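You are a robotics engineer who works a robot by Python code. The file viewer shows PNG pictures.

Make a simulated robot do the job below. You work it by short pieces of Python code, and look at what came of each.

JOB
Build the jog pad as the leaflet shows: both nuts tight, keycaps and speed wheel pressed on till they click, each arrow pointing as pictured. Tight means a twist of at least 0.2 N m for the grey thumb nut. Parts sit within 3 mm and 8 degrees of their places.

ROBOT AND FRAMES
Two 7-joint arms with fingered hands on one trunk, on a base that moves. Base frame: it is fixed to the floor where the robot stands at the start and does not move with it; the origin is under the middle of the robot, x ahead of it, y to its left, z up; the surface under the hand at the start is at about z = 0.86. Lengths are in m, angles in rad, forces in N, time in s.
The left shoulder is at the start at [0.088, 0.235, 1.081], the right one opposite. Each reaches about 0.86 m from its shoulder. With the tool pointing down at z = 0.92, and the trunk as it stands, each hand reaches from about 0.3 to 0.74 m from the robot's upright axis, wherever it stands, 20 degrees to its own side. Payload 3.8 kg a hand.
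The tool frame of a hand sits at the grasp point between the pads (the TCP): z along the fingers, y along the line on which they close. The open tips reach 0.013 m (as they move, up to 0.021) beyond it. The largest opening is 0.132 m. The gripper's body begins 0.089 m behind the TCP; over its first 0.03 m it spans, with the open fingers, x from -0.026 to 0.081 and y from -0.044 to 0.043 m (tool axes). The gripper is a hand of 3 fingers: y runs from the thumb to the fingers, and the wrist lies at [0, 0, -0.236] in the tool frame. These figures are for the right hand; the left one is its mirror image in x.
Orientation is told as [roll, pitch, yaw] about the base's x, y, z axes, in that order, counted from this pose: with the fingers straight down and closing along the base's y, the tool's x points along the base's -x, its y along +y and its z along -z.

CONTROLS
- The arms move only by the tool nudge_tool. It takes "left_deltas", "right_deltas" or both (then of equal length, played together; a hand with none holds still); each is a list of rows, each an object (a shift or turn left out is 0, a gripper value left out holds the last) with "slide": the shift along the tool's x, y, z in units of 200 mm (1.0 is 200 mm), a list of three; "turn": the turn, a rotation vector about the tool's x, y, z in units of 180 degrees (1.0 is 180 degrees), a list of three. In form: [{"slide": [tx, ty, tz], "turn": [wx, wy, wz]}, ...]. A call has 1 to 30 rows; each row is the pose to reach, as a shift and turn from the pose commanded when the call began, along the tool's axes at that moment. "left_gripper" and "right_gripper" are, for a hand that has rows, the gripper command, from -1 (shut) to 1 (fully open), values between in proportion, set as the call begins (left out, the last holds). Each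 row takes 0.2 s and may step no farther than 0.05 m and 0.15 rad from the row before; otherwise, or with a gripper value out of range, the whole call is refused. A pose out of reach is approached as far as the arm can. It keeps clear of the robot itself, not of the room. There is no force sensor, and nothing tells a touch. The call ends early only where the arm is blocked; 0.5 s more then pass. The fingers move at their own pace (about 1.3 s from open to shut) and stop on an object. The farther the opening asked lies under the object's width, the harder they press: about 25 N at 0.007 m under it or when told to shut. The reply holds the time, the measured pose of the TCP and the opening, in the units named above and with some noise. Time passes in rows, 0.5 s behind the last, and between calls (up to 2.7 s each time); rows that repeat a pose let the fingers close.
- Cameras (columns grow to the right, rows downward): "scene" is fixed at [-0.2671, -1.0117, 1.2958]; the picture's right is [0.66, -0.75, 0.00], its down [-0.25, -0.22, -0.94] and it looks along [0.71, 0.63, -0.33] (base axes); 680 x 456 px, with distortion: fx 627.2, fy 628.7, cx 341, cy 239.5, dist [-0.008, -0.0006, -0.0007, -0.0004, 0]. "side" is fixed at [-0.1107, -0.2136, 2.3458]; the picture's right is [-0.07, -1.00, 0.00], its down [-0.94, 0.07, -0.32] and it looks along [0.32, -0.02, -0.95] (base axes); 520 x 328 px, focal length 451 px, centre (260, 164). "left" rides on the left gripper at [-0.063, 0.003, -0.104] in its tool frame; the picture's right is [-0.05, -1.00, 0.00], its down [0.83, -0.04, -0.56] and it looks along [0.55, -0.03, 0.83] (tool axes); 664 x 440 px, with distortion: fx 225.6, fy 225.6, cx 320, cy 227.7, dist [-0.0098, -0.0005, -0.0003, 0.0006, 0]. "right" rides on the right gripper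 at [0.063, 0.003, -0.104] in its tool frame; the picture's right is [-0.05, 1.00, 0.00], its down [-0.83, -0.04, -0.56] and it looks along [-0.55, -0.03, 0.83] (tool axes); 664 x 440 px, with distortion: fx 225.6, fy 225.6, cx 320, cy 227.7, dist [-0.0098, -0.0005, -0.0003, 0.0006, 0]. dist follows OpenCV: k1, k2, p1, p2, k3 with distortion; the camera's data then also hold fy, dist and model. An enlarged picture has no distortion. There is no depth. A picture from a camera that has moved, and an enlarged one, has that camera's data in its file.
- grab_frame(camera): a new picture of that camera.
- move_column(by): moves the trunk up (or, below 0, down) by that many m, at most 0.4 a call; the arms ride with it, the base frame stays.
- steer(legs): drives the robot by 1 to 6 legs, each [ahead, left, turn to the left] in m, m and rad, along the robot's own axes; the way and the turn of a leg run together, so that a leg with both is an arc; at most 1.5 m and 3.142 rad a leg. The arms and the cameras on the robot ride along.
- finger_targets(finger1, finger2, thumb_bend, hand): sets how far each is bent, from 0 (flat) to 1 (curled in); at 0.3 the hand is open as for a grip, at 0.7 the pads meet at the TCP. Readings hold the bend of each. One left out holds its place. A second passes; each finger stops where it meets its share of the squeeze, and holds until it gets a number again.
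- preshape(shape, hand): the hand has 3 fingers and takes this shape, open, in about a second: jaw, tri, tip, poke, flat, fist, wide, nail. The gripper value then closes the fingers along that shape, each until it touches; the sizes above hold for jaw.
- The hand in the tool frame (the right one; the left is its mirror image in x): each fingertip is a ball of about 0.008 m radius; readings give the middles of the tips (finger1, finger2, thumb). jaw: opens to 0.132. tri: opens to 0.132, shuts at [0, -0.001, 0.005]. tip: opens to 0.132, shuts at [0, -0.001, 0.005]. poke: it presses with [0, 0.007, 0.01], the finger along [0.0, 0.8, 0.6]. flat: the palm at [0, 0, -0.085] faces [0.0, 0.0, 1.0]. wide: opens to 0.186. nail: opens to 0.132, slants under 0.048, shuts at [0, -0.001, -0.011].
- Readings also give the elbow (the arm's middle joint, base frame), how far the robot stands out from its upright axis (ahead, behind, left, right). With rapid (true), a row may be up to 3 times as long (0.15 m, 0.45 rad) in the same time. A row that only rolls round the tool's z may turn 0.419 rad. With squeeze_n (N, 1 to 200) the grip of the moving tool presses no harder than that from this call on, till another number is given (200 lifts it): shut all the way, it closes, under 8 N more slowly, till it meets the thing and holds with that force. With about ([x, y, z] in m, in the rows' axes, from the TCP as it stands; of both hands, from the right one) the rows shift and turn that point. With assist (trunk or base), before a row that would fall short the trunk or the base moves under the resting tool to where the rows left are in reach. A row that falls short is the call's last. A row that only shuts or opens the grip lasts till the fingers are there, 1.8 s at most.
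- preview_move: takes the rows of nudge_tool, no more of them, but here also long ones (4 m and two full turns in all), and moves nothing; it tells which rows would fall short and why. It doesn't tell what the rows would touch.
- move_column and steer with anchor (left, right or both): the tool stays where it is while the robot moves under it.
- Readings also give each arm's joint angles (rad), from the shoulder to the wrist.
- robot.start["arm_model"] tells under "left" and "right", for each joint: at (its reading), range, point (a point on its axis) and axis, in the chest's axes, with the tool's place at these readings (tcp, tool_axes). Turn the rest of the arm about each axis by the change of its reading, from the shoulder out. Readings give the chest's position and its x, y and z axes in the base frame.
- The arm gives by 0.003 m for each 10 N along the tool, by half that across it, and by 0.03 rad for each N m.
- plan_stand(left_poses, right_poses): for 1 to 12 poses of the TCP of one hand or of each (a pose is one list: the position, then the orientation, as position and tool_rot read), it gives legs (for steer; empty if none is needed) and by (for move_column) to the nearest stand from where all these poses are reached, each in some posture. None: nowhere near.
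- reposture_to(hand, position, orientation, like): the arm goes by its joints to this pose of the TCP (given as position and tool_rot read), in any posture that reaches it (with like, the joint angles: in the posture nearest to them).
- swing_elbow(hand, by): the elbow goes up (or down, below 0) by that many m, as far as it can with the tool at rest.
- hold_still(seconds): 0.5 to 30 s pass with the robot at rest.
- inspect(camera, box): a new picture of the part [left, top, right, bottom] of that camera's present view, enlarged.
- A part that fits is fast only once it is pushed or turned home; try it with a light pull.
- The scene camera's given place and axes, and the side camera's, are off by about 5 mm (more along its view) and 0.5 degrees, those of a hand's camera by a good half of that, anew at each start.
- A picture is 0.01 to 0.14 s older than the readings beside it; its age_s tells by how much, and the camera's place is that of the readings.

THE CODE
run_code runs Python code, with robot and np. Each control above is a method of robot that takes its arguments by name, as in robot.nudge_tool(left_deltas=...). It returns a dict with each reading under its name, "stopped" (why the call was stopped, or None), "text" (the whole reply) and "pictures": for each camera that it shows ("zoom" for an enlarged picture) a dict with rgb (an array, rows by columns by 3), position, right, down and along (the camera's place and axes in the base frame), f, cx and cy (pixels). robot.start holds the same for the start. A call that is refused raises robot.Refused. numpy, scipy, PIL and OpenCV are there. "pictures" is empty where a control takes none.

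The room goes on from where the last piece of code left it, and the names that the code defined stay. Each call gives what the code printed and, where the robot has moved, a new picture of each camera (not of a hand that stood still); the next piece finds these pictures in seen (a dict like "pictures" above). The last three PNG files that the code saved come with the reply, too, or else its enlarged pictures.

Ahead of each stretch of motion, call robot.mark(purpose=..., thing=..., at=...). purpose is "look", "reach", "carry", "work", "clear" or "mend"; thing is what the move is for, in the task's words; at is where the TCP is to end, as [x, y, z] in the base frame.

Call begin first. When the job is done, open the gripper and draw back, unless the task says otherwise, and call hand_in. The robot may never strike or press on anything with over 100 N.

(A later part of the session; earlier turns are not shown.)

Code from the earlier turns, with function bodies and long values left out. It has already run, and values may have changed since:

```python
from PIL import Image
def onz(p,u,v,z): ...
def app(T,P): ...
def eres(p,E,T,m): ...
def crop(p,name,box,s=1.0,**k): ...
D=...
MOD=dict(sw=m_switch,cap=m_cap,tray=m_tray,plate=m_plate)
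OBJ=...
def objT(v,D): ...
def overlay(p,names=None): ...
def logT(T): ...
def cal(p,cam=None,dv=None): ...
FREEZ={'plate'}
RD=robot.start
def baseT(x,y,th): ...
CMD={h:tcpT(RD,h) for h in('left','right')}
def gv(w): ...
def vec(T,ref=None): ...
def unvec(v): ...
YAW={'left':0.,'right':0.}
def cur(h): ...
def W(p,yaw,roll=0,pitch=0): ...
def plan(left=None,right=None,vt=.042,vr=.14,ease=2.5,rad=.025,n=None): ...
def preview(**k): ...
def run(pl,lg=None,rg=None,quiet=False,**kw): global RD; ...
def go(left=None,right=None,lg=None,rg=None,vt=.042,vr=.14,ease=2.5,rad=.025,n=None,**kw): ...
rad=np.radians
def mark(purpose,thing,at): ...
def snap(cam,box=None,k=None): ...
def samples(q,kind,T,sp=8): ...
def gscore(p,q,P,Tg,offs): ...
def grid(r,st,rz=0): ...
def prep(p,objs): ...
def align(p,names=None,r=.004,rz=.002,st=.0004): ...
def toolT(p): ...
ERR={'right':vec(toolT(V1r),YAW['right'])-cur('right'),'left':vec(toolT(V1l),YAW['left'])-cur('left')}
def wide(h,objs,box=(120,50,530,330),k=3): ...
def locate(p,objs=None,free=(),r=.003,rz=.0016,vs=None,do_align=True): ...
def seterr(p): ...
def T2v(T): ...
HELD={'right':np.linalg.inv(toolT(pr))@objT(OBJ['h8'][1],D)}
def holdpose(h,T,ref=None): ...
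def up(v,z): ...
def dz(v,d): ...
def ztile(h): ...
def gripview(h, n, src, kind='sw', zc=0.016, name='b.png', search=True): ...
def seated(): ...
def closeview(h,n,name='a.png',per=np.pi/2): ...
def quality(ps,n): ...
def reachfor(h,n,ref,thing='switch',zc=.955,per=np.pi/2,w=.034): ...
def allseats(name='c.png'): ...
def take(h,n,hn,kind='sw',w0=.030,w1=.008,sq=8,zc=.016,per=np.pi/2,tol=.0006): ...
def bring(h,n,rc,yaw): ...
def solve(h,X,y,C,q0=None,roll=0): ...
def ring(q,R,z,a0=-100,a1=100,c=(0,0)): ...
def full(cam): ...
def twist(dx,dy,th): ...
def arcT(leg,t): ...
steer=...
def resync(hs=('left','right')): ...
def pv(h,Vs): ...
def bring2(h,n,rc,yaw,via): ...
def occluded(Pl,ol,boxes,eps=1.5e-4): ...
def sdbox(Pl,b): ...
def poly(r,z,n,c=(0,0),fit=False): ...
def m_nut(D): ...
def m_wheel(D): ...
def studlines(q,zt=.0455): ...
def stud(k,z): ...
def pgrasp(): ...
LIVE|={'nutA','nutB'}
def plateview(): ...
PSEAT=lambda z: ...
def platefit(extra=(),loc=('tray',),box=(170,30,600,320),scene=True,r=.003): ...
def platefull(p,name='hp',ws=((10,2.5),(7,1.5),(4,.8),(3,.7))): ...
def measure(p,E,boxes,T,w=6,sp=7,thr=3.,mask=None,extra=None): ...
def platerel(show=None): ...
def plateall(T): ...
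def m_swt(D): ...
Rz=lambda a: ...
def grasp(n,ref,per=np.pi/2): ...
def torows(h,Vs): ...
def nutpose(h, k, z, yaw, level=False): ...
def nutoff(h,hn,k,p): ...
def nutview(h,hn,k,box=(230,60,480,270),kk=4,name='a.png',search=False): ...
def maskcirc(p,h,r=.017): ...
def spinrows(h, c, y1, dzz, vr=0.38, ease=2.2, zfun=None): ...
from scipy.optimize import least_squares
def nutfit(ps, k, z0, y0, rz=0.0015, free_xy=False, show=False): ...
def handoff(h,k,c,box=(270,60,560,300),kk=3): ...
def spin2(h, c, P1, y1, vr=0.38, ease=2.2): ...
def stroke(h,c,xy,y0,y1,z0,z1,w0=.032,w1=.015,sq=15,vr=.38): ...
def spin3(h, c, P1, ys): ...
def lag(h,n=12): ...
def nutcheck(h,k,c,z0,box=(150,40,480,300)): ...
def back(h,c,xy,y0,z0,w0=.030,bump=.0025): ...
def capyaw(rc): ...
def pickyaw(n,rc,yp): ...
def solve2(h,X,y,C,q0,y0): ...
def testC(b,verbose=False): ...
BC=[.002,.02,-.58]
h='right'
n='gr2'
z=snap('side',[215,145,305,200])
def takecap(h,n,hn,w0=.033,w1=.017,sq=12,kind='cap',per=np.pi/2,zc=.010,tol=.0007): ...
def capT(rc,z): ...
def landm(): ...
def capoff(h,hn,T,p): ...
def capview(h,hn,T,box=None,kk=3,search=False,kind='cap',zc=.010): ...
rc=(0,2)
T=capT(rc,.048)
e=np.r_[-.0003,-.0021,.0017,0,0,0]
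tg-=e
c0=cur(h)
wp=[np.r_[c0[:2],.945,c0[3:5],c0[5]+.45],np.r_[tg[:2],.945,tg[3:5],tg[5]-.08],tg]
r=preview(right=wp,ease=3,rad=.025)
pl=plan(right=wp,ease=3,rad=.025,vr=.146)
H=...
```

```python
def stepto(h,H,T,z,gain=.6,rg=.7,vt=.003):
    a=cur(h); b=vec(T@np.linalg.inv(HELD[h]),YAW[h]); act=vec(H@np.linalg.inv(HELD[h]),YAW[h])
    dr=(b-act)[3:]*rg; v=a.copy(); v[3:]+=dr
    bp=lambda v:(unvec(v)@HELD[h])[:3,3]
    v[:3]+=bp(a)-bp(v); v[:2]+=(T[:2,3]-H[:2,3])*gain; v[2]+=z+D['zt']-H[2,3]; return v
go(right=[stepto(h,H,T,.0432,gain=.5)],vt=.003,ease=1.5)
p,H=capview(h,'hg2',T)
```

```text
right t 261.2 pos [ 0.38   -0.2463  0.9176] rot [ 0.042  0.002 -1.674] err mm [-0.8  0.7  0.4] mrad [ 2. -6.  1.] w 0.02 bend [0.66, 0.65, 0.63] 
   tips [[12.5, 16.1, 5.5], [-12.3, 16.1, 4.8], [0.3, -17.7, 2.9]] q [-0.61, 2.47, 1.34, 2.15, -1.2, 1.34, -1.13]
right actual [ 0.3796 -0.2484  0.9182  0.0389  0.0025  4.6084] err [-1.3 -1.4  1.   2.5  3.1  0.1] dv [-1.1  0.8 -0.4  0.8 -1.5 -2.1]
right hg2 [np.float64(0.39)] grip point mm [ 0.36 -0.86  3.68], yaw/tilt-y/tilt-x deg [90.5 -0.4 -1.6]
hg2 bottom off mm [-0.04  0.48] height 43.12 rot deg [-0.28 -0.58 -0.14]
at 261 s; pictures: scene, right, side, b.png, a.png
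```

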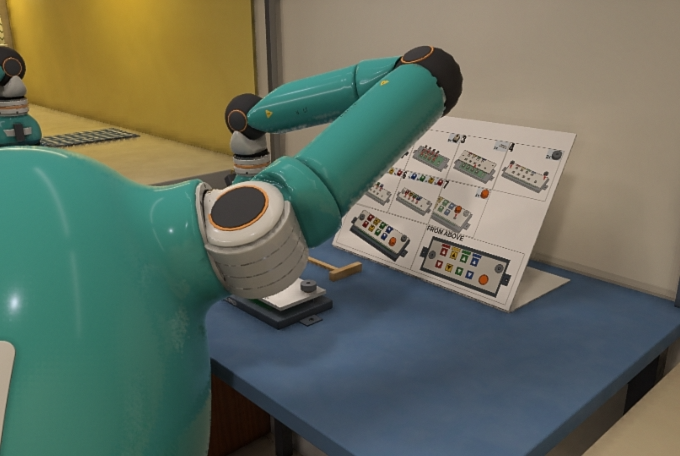

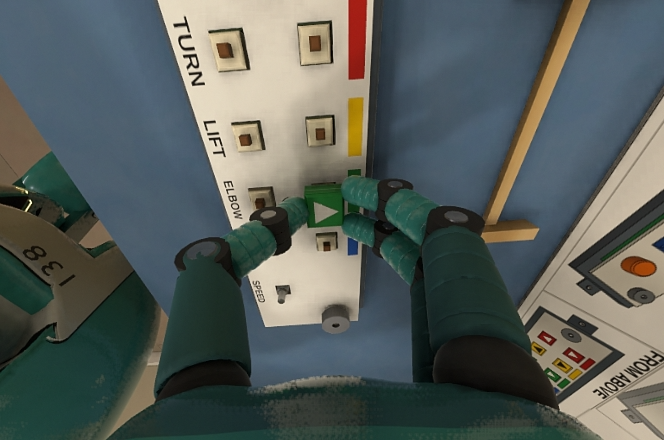

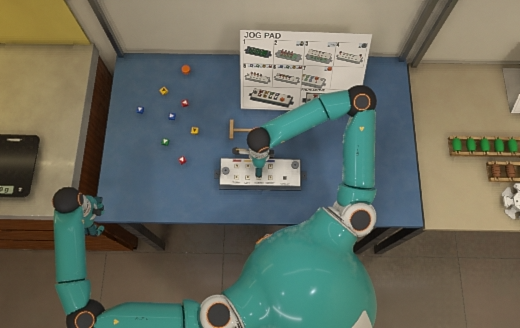

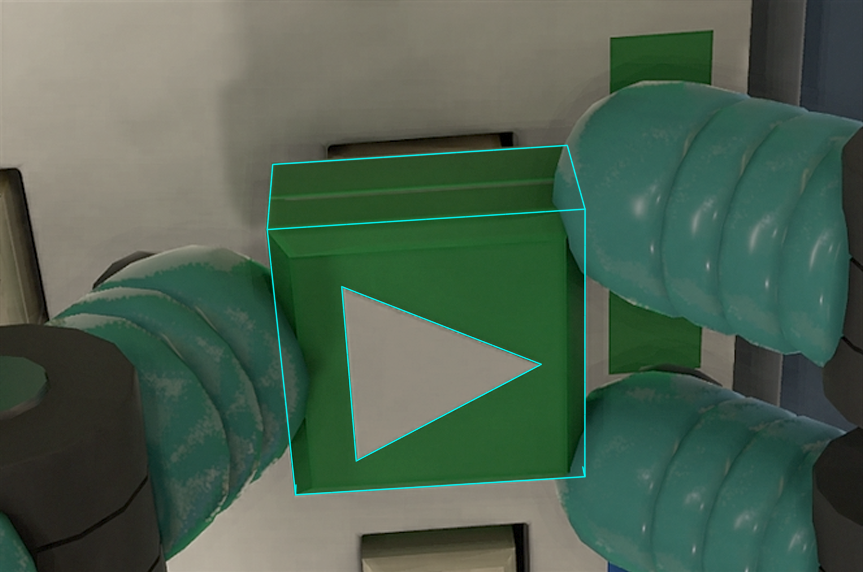

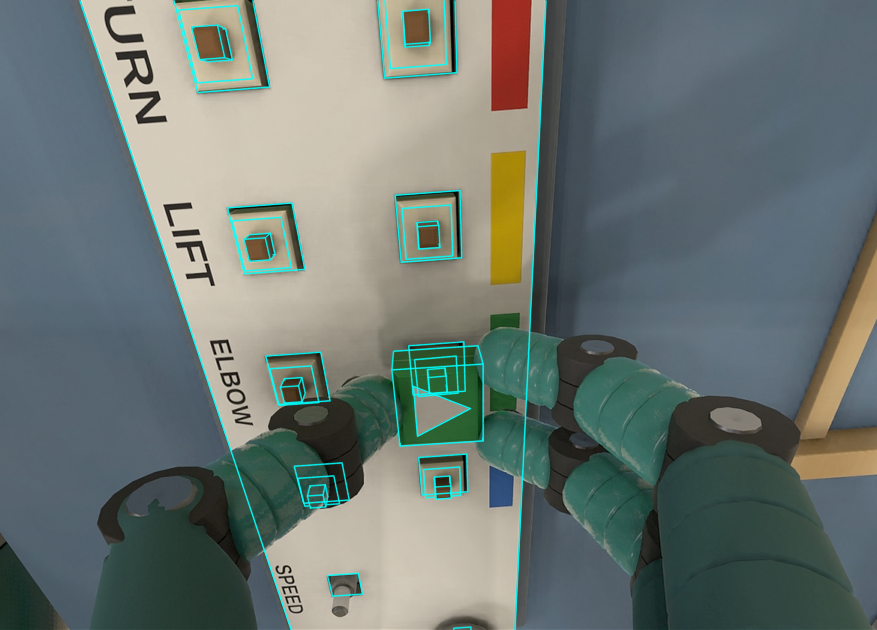

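```python
go(right=[stepto(h,H,T,.037,gain=.6,rg=.3)],vt=.002,ease=1.5)
p,H=capview(h,'hg2',T)
```

```text
right t 262.7 pos [ 0.382  -0.2476  0.9122] rot [ 0.042  0.002 -1.674] err mm [ 1.1 -0.3  1.1] mrad [ 1. -9.  0.] w 0.0188 bend [0.65, 0.65, 0.63] 
   tips [[12.5, 16.1, 5.5], [-12.3, 16.1, 4.8], [0.3, -17.7, 2.9]] q [-0.62, 2.47, 1.33, 2.16, -1.21, 1.32, -1.13]
right actual [ 0.3799 -0.2489  0.9131  0.0394  0.0034  4.6087] err [-1.  -1.5  2.1  6.2  2.9 -0.3] dv [ 0.   0.  -0.2  1.5  0.  -0.3]
right hg2 [np.float64(0.29)] grip point mm [ 0.21 -0.84  4.24], yaw/tilt-y/tilt-x deg [90.6 -0.  -2.8]
hg2 bottom off mm [ 0.15 -0.03] height 37.5 rot deg [ 0.21  0.54 -0.04]
at 263 s; pictures: scene, right, side, b.png, a.png
```

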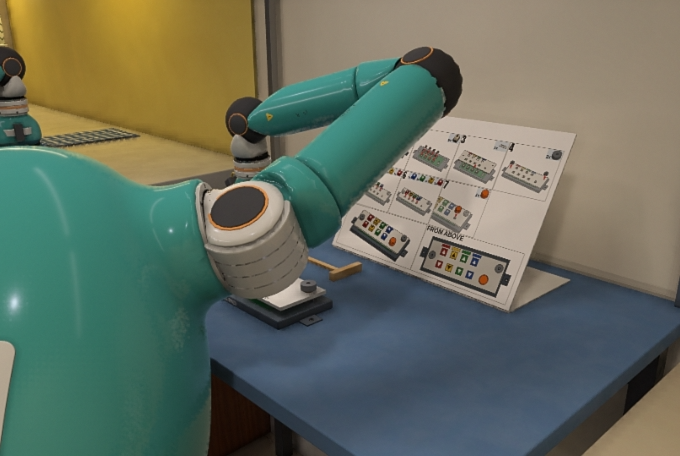

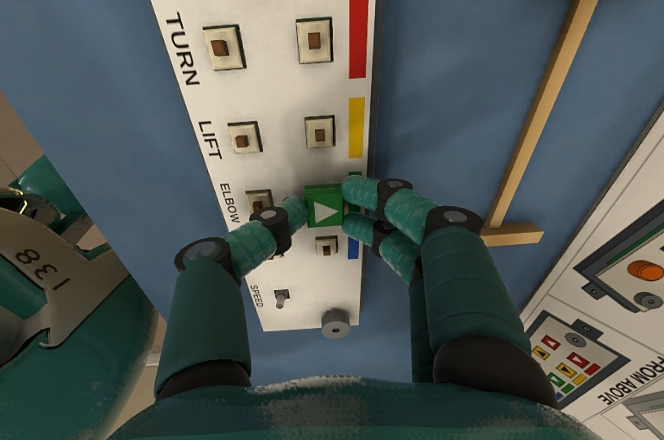

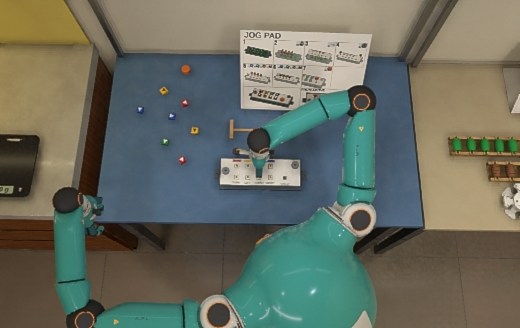

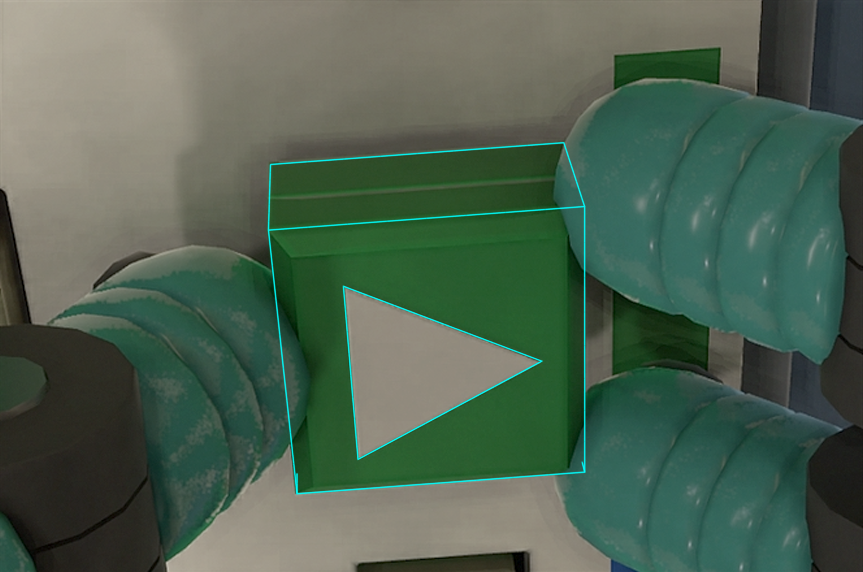

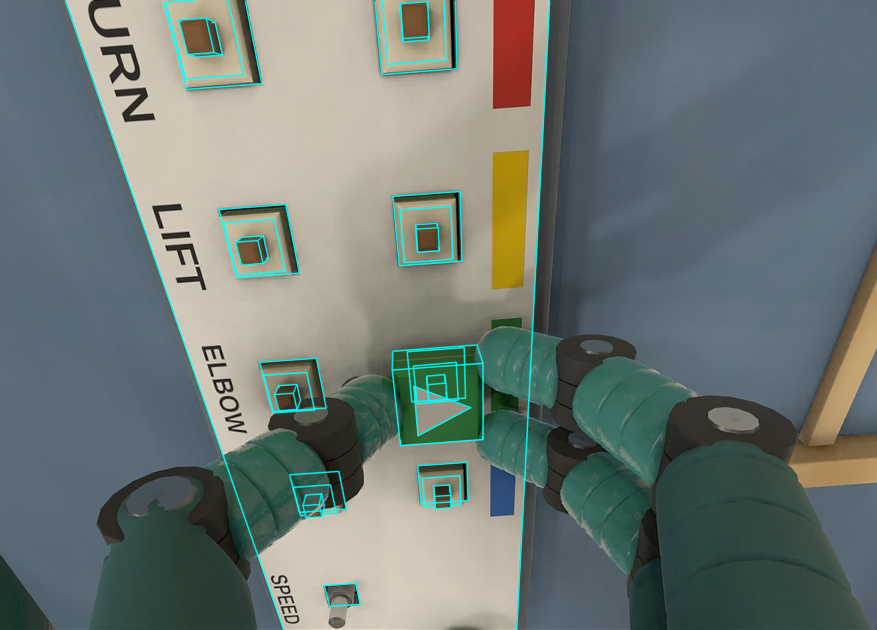

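```python
def capz(h,hn,rc,p,z0,kind='cap',xy=None,yaw=None,rz=.002):
    # height of a cap that is on its stem (upright, on the axis), from a close tile
    zz=snap(h,ztile(h)); prep(zz,[]); zz['dv']=p['dv'].copy(); q=cal(zz)
    s=OBJ['s%d%d'%rc][1] if xy is None else xy; y0=capyaw(rc) if yaw is None else yaw
    E,B=MOD[kind](D); TT_=lambda x:objT([s[0]+x[2],s[1]+x[3],x[0],x[1]],D)
    o=grid(.0006,.0002,0); best=(-1,)
    for z in z0+np.arange(-rz,rz+1e-9,.0002):
        for y in y0+rad(np.array([-2,0,2])):
            P,Tg=samples(q,kind,TT_([z,y,0,0])); sc=gscore(zz,q,P,Tg,o)*(1-.05*(np.linalg.norm(o,axis=1)/.0006)**2)
            if sc.max()>best[0]: best=(sc.max(),np.array([z,y,*o[sc.argmax(),:2]]))
    x=best[1]
    for w in (5,3):
        m=measure(q,E,B,TT_(x),w=w,sp=5)
        f=lambda x:np.r_[eres(q,E,TT_(x),m)*np.clip(m['g']/12,.1,1)**.5*.25,x[2:]/.0002]
        x=least_squares(f,x,loss='soft_l1',f_scale=.3,x_scale=[1e-4,.01,1e-4,1e-4]).x
    OBJ[hn+'_s']=[kind,np.array([s[0]+x[2],s[1]+x[3],x[0],x[1]])]
    print('  on stem: z',round(x[0]*1e3,2),'dyaw',round(np.degrees(x[1]-y0),1),'dxy',(x[2:]*1e3).round(2),'| hand z',round((toolT(p)[2,3]-D['zt'])*1e3,2),'cmd',round((cur(h)[2]-D['zt'])*1e3,2)); return x
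x=capz(h,'hg2',rc,p,.0375)
mark('work','green keycap',dz(cur(h),-.004))
go(right=[dz(cur(h),-.004)],vt=.0015,ease=1.5)
p,H=capview(h,'hg2',T); x=capz(h,'hg2',rc,p,.037)
```

```text
on stem: z 37.53 dyaw 0.2 dxy [ 0.25 -0.05] | hand z 51.77 cmd 49.71
right t 264.0 pos [ 0.3807 -0.2467  0.9088] rot [ 0.032  0.004 -1.672] err mm [-0.2  0.6  1.7] mrad [4. 1. 2.] w 0.0196 bend [0.65, 0.65, 0.63] 
   tips [[12.5, 16.1, 5.5], [-12.3, 16.1, 4.8], [0.3, -17.7, 2.9]] q [-0.62, 2.47, 1.32, 2.15, -1.21, 1.31, -1.13]
right actual [ 0.3798 -0.2484  0.9105  0.0305  0.0063  4.6093] err [-1.1 -1.1  3.4 -2.8  5.8  0.3] dv [ 0.4  0.4 -0.8  0.9  0.8 -0.4]
right hg2 [np.float64(0.32)] grip point mm [ 0.09 -0.81  3.32], yaw/tilt-y/tilt-x deg [90.5 -1.1 -1.6]
hg2 bottom off mm [0.04 0.14] height 35.81 rot deg [-0.75 -0.04 -0.12]
  on stem: z 35.72 dyaw -0.3 dxy [0.03 0.2 ] | hand z 49.15 cmd 45.71
at 264 s; pictures: scene, side, b.png, a.png
```

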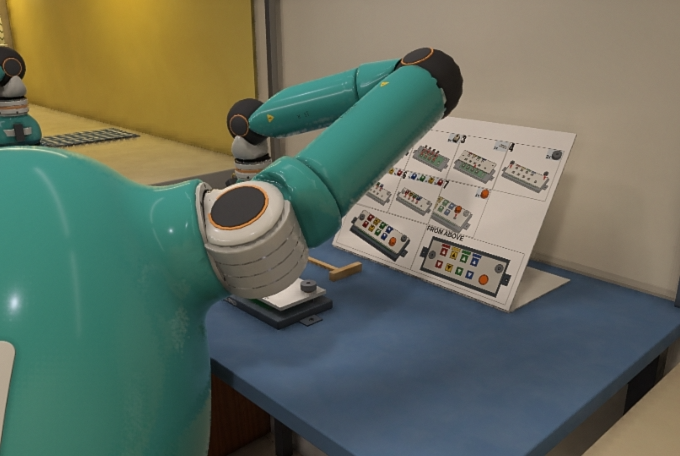

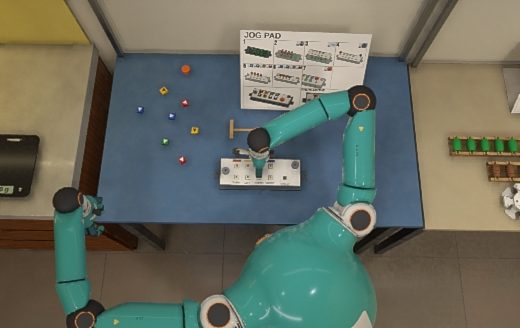

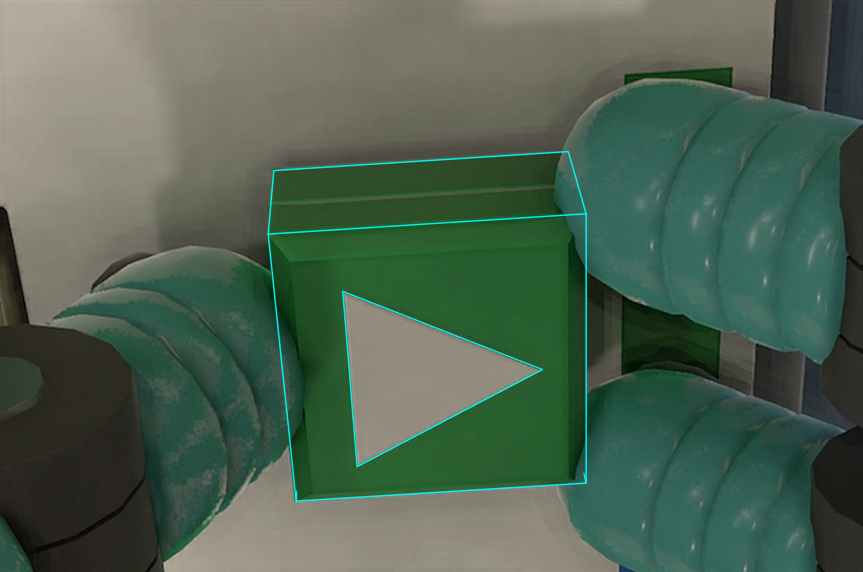

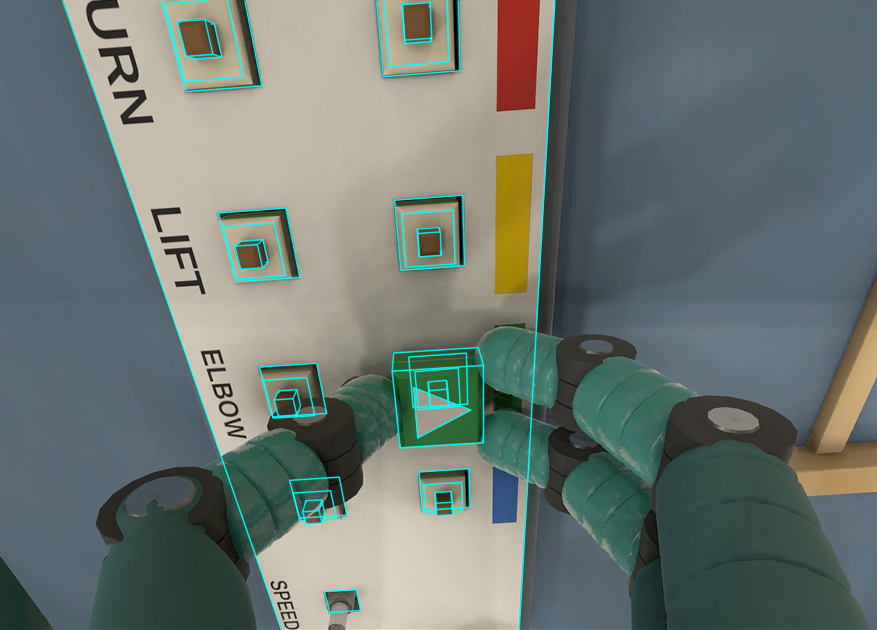

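```python
go(right=[dz(cur(h),-.003)],vt=.0015,ease=1.5)
p,H=capview(h,'hg2',T); x=capz(h,'hg2',rc,p,.0355)
```

```text
right t 265.0 pos [ 0.3804 -0.2473  0.9086] rot [ 0.034  0.007 -1.673] err mm [-0.5  0.   4.5] mrad [ 6. -1.  1.] w 0.0197 bend [0.65, 0.65, 0.63] 
   tips [[12.5, 16.1, 5.5], [-12.3, 16.1, 4.8], [0.3, -17.7, 2.9]] q [-0.63, 2.46, 1.32, 2.16, -1.22, 1.31, -1.13]
right actual [ 0.3799 -0.2484  0.9093  0.0297  0.0086  4.6099] err [-1.  -1.1  5.2 -3.6  8.1  0.8] dv [-0.7 -0.  -1.8  1.2  0.5 -1.2]
right hg2 [np.float64(0.37)] grip point mm [ 0.11 -0.85  2.2 ], yaw/tilt-y/tilt-x deg [90.5 -1.2 -1.9]
hg2 bottom off mm [0.08 0.2 ] height 35.74 rot deg [-0.69  0.32 -0.13]
  on stem: z 35.58 dyaw -0.1 dxy [0.13 0.19] | hand z 47.96 cmd 42.71
at 265 s; pictures: scene, side, b.png, a.png
```

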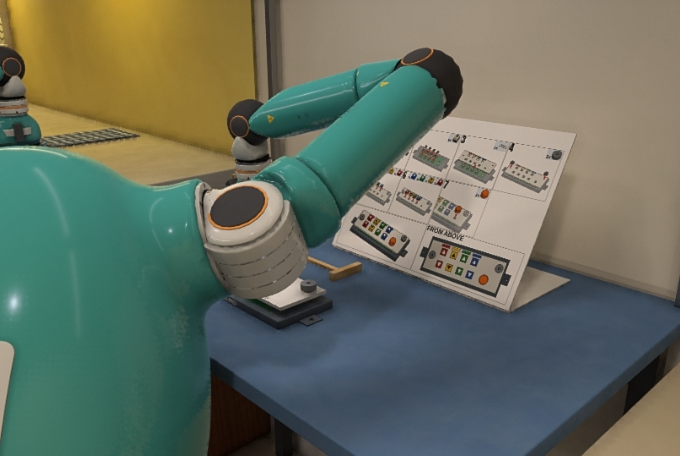

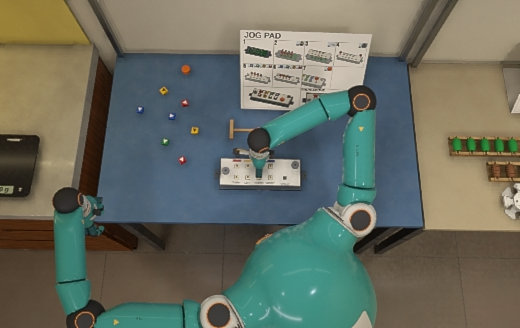

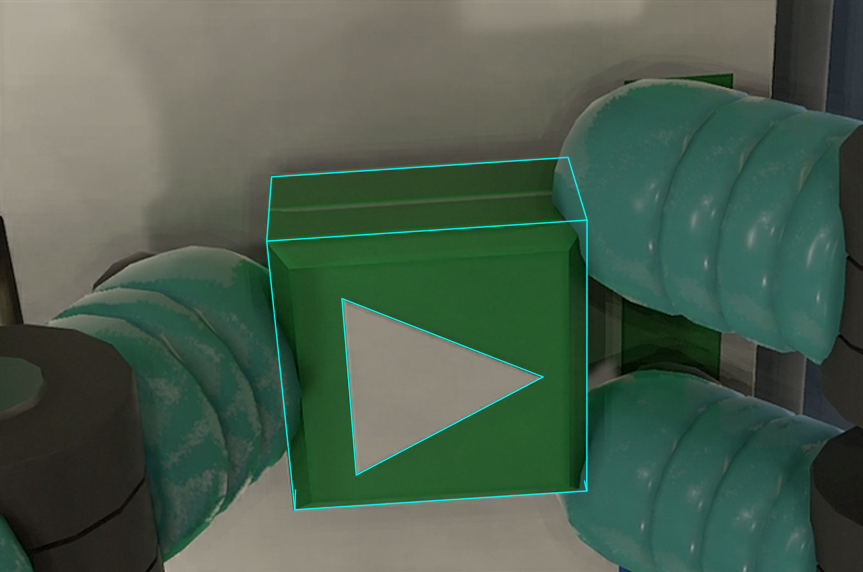

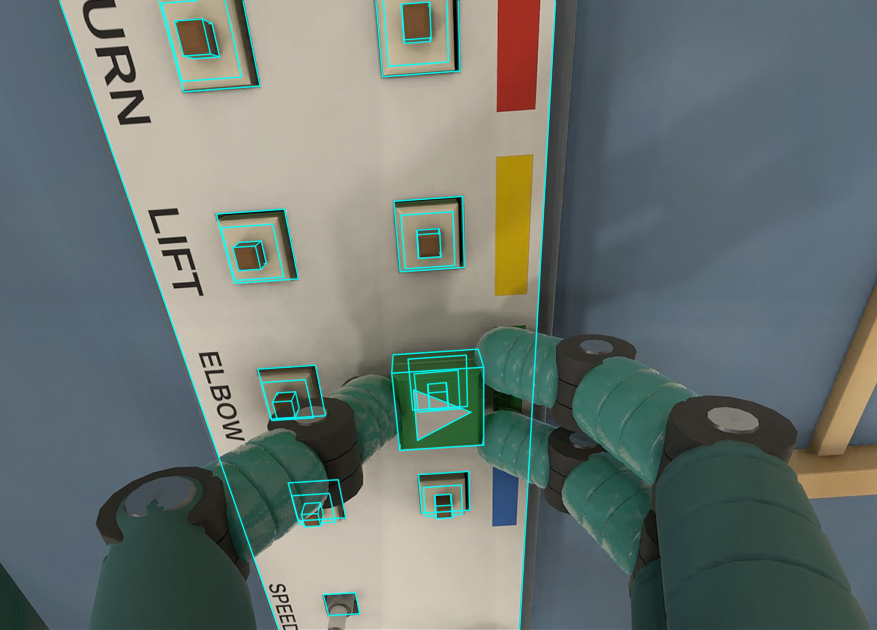

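```python
go(right=[up(cur(h),D['zt']+.0491)],vt=.003,ease=1.5)
p,H=capview(h,'hg2',T); x=capz(h,'hg2',rc,p,.0365)
```

```text
right t 266.0 pos [ 0.3813 -0.2475  0.9108] rot [ 0.03   0.003 -1.673] err mm [ 0.4 -0.2  0.3] mrad [3. 3. 1.] w 0.0193 bend [0.65, 0.65, 0.63] 
   tips [[12.5, 16.1, 5.5], [-12.3, 16.1, 4.8], [0.3, -17.7, 2.9]] q [-0.62, 2.46, 1.32, 2.16, -1.21, 1.31, -1.14]
right actual [ 0.3798 -0.2493  0.911   0.0283  0.0066  4.6093] err [-1.1 -2.   0.5 -5.   6.1  0.3] dv [-1.4 -0.5 -0.8  1.  -0.5 -1.4]
right hg2 [np.float64(0.36)] grip point mm [ 0.37 -0.82  3.77], yaw/tilt-y/tilt-x deg [90.8 -0.6 -1.9]
hg2 bottom off mm [ 0.02 -0.35] height 35.86 rot deg [-0.22  0.32  0.19]
  on stem: z 35.98 dyaw 0.3 dxy [ 0.08 -0.24] | hand z 49.64 cmd 49.1
at 266 s; pictures: scene, side, b.png, a.png
```

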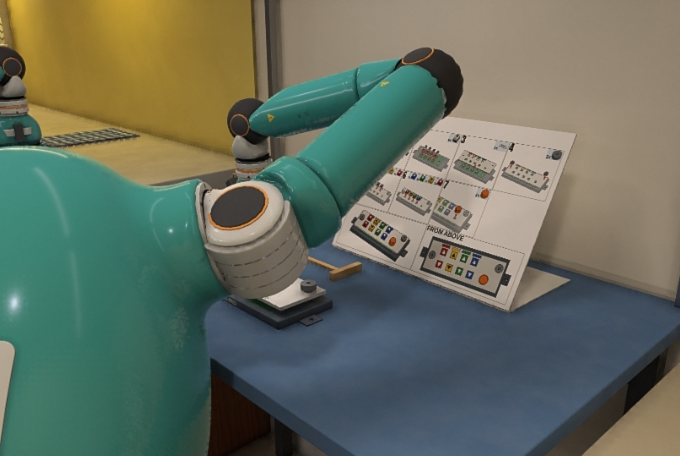

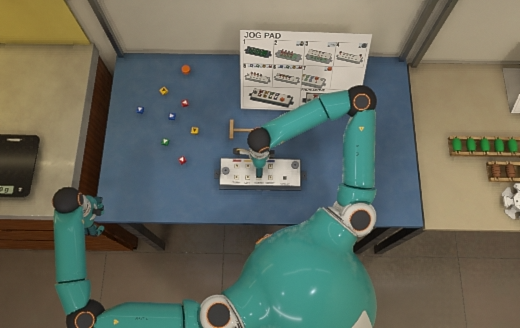

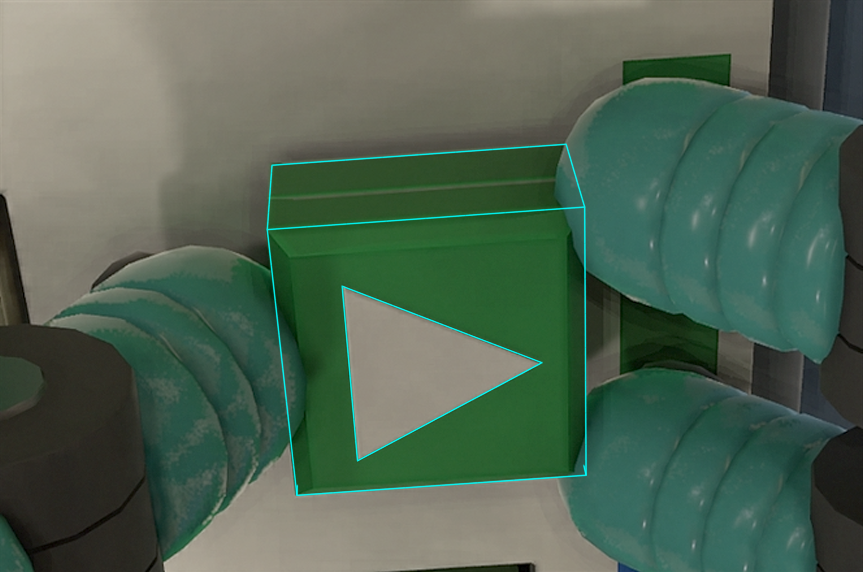

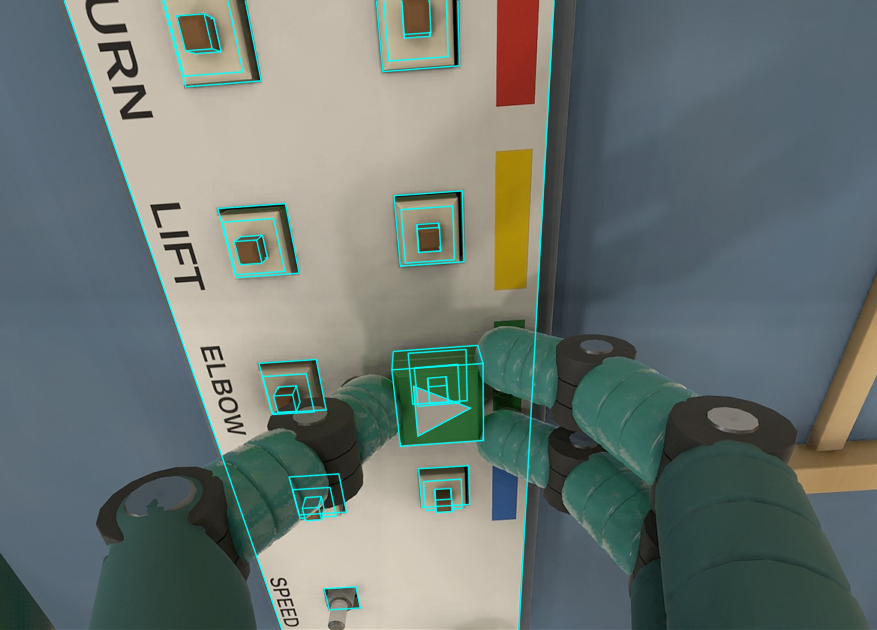

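```python
go(right=[up(cur(h),D['zt']+.0507)],vt=.003,ease=1.5)
p,H=capview(h,'hg2',T); x=capz(h,'hg2',rc,p,.0368)
```

```text
right t 266.8 pos [ 0.3811 -0.2467  0.9115] rot [ 0.03   0.001 -1.673] err mm [ 0.2  0.6 -0.6] mrad [1. 3. 1.] w 0.0189 bend [0.65, 0.65, 0.63] 
   tips [[12.5, 16.1, 5.5], [-12.3, 16.1, 4.8], [0.0, -19.5, 4.1]] q [-0.62, 2.46, 1.32, 2.15, -1.2, 1.32, -1.14]
right actual [ 0.3799 -0.2492  0.9123  0.0277  0.0041  4.609 ] err [-1.  -1.9  0.2 -5.5  3.7 -0.1] dv [-0.7 -0.4  0.3  2.  -0.  -0.8]
right hg2 [np.float64(0.34)] grip point mm [ 0.35 -1.16  4.86], yaw/tilt-y/tilt-x deg [90.6 -0.6 -1.3]
hg2 bottom off mm [-0.04 -0.33] height 36.01 rot deg [-0.43 -0.19 -0.05]
  on stem: z 36.14 dyaw -0.2 dxy [-0.06 -0.2 ] | hand z 50.9 cmd 50.7
at 267 s; pictures: scene, side, b.png, a.png
```

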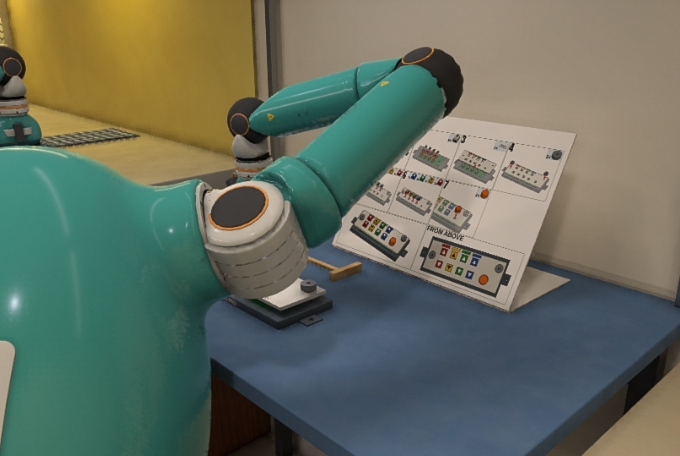

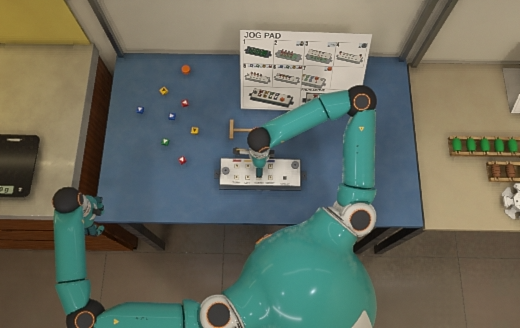

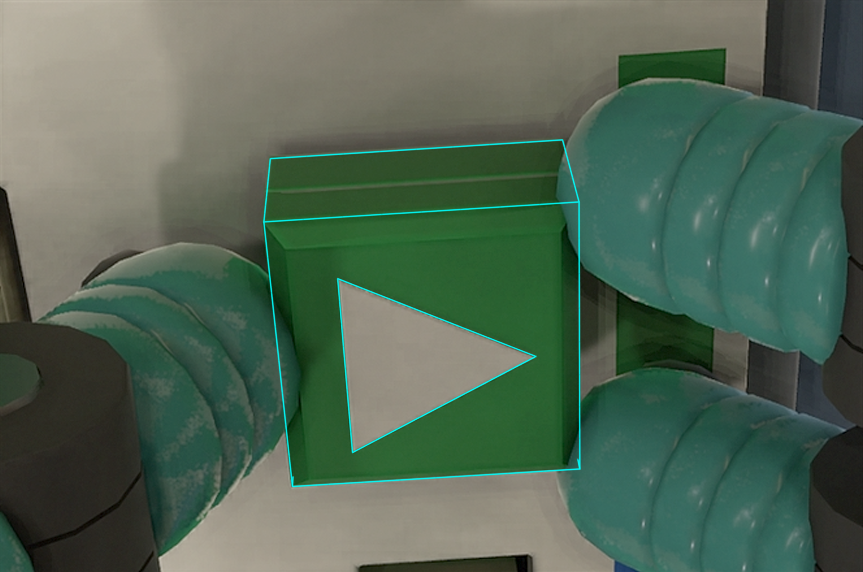

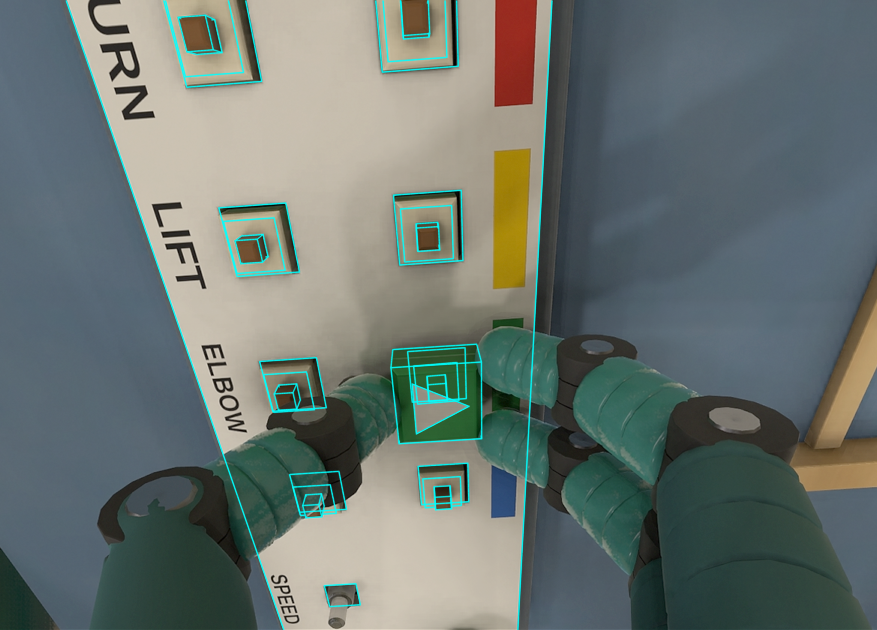

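```python
def regcap(rc,x):
    s=OBJ['s%d%d'%rc][1]; n='k%d%d'%rc; OBJ[n]=['cap',np.array([s[0]+x[2]*.5,s[1]+x[3]*.5,.0360,capyaw(rc)])]; LIVE.discard('s%d%d'%rc); LIVE.add(n); FREEZ.add(n)
regcap(rc,x)
c0=cur(h); pk=W([.427,-.60,.98],3.5)
wp=[dz(c0,.035),np.r_[c0[0]+.01,c0[1]-.08,.98,0,0,c0[5]-.3],pk]
pl=plan(right=wp,ease=3,rad=.025); pl[h]=np.r_[[c0],pl[h]]; print(np.round(pl[h],3)); pv(h,pl[h])
mark('clear','green keycap',pk); r=run(pl,rg=.029)
```

```text
[[ 0.381 -0.247  0.912  0.033  0.     4.609]
 [ 0.381 -0.247  0.923  0.033  0.     4.609]
 [ 0.382 -0.254  0.946  0.03   0.     4.584]
 [ 0.386 -0.287  0.963  0.017  0.     4.46 ]
 [ 0.391 -0.325  0.977  0.003  0.     4.322]
 [ 0.396 -0.366  0.98   0.     0.     4.195]
 [ 0.401 -0.407  0.98   0.     0.     4.073]
 [ 0.407 -0.448  0.98   0.     0.     3.951]
 [ 0.412 -0.489  0.98   0.     0.     3.829]
 [ 0.418 -0.53   0.98   0.     0.     3.707]
 [ 0.423 -0.567  0.98   0.     0.     3.598]
 [ 0.426 -0.59   0.98   0.     0.     3.528]
 [ 0.427 -0.6    0.98   0.     0.     3.5  ]]
every row is in reach
right t 270.5 pos [ 0.4285 -0.6019  0.983 ] rot [-0.001  0.001 -2.782] err mm [ 1.5 -1.9  3. ] mrad [ 1. -1.  1.] w 0.0278 bend [0.61, 0.61, 0.62] 
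   tips [[12.3, 21.7, 6.0], [-11.8, 21.8, 5.1], [0.3, -24.3, 3.9]] q [-0.8, 1.29, 1.7, 2.22, -1.19, 1.9, -0.99]
at 270 s; pictures: scene, right, side
```

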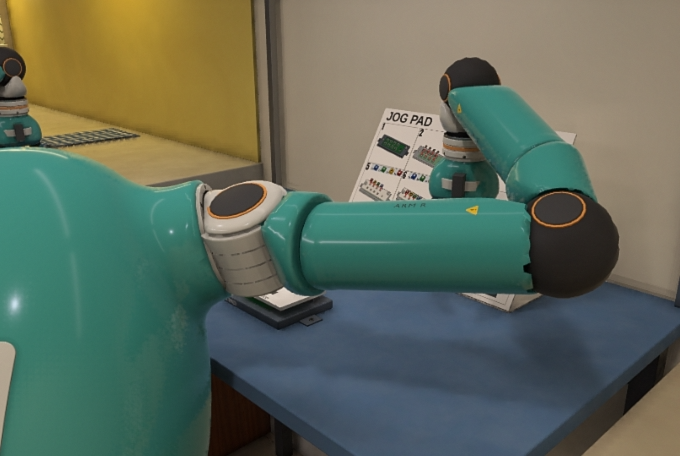

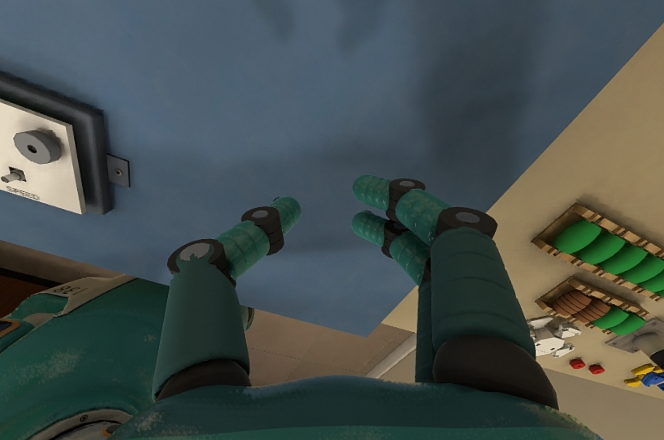

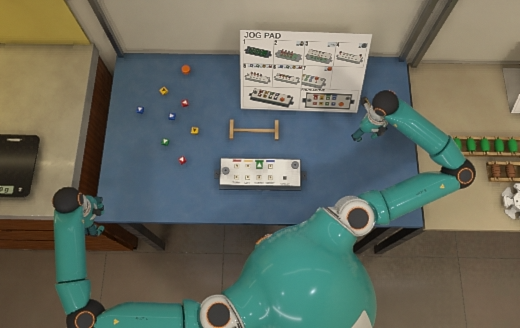

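```python
BB=RD['robot x, y, heading']; Tb=baseT(*BB); rel=np.linalg.inv(Tb)@baseT(*BC); leg=twist(rel[0,3],rel[1,3],BC[2]-BB[2]); print(BB,leg,RD['stands out'])
for t in np.linspace(0,1,7):
    M=Tb@arcT(leg,t)@np.linalg.inv(Tb)
    print(round(t,2),(M@Tb)[:2,3].round(3),*[app(M,RD[k]).round(2) for k in('left_position','left_elbow','right_position','right_elbow')])
pl_=robot.grab_frame(camera='left')['pictures']['left']; z=snap('left',[0,0,664,440]); Image.fromarray(z['rgb']).resize((1328,880)).save('a.png')
print(z['f'],z['cx'],z['cy'])
for uv in ((65,235),(0,135),(0,280),(333,50),(340,72)): print(uv,onz(z,np.array(uv,float),0.),onz(z,np.array(uv,float),.86))
```

```text
[-0.0299, -0.3394, 0.627] [0.04289300169574675, 0.38127768194629874, -1.2069999999999999] [0.618, 0.28, 0.545, 0.613]
code57:15: RuntimeWarning: invalid value encountered in divide
  th=leg[2]*t; V=np.array([[np.sin(th),-(1-np.cos(th))],[1-np.cos(th),np.sin(th)]])/th; d=V@(np.array(leg[:2])*t); return baseT(d[0],d[1],th)
0.0 [nan nan] [nan nan nan] [nan nan nan] [nan nan nan] [nan nan nan]
0.17 [-0.056 -0.281] [0.3  0.26 0.98] [0.01 0.27 1.16] [ 0.34 -0.63  0.98] [ 0.12 -0.8   1.11]
0.33 [-0.069 -0.219] [0.39 0.24 0.98] [0.11 0.31 1.16] [ 0.25 -0.64  0.98] [-0.   -0.76  1.11]
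0.5 [-0.07  -0.155] [0.47 0.2  0.98] [0.21 0.33 1.16] [ 0.16 -0.63  0.98] [-0.11 -0.7   1.11]
0.67 [-0.058 -0.092] [0.54 0.15 0.98] [0.31 0.33 1.16] [ 0.07 -0.6   0.98] [-0.21 -0.62  1.11]
0.83 [-0.034 -0.033] [0.6  0.08 0.98] [0.41 0.3  1.16] [-0.01 -0.56  0.98] [-0.28 -0.52  1.11]
1.0 [0.002 0.02 ] [0.65 0.   0.98] [0.51 0.26 1.16] [-0.08 -0.5   0.98] [-0.34 -0.4   1.11]
216.8 320.2 227.7
Traceback (most recent call last):
  File "code133", line 7, in <module>
    for uv in ((65,235),(0,135),(0,280),(333,50),(340,72)): print(uv,onz(z,np.array(uv,float),0.),onz(z,np.array(uv,float),.86))
                                                                     ~~~^^^^^^^^^^^^^^^^^^^^^^^^^
TypeError: onz() missing 1 required positional argument: 'z'
at 270 s; pictures: a.png
```

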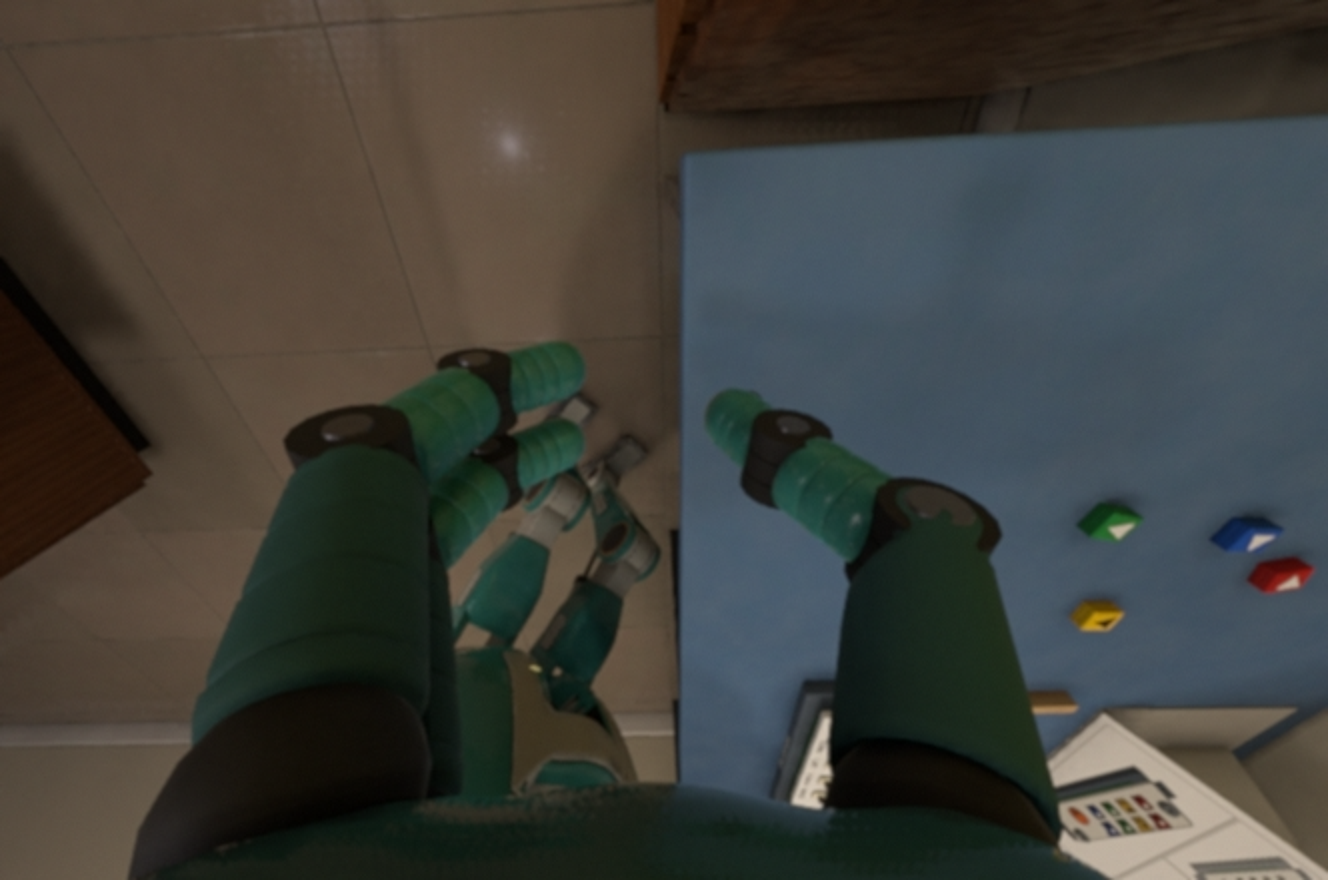

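```python
mark('reach','red keycap',[*OBJ['re1'][1][:2],.98])
r=steer([leg]); resync()
h='left'; print(cur(h))
caps=[n for n in LIVE if OBJ[n][0]=='cap' and n[0]!='k']
p=wide(h,caps,box=(20,20,640,380),k=2); print(align(p,r=.012,rz=.004,st=.001)); locate(p,r=.002); seterr(p)
crop(cal(p),'a.png',[0,0,p['rgb'].shape[1],p['rgb'].shape[0]],lines=overlay(cal(p),caps),step=0,s=1)
```

```text
left t 274.6 pos [0.6408 0.0249 0.9803] rot [ 0.    -0.001  0.191] err mm [-3.7 -3.5  0.3] mrad [ 0. -1.  4.] w 0.0337 bend [0.6, 0.6, 0.6] 
   tips [[-12.4, 23.8, 4.0], [12.1, 25.2, 5.0], [0.2, -25.4, 3.9]] q [2.11, 1.43, -1.34, 1.51, -1.32, 1.73, -0.24]
right t 274.6 pos [-0.075  -0.4955  0.9799] rot [-0.002  0.002  2.316] err mm [-1.3 -5.5 -0.1] mrad [-0. -3.  1.] w 0.0278 bend [0.61, 0.61, 0.62] 
   tips [[12.3, 21.7, 6.0], [-11.8, 21.8, 5.1], [0.3, -24.3, 3.9]] q [-0.8, 1.29, 1.69, 2.22, -1.19, 1.9, -0.98]
[-0.0042, 0.0314, -0.558] [0.0324, 0.0079, 1.067] None
[ 0.6408  0.0249  0.9803  0.     -0.001   0.191 ]
(array([-0., -0., -0.]), np.float64(4.200151295221037))
left actual [ 0.64    0.0238  0.9821  0.0003 -0.0017  0.191 ] err [-0.8 -1.1  1.8  0.3 -0.7  0. ] dv [ 0.6  0.2 -0.2  0.1  0.2 -0.7]
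at 275 s; pictures: scene, right, left, side, a.png
```

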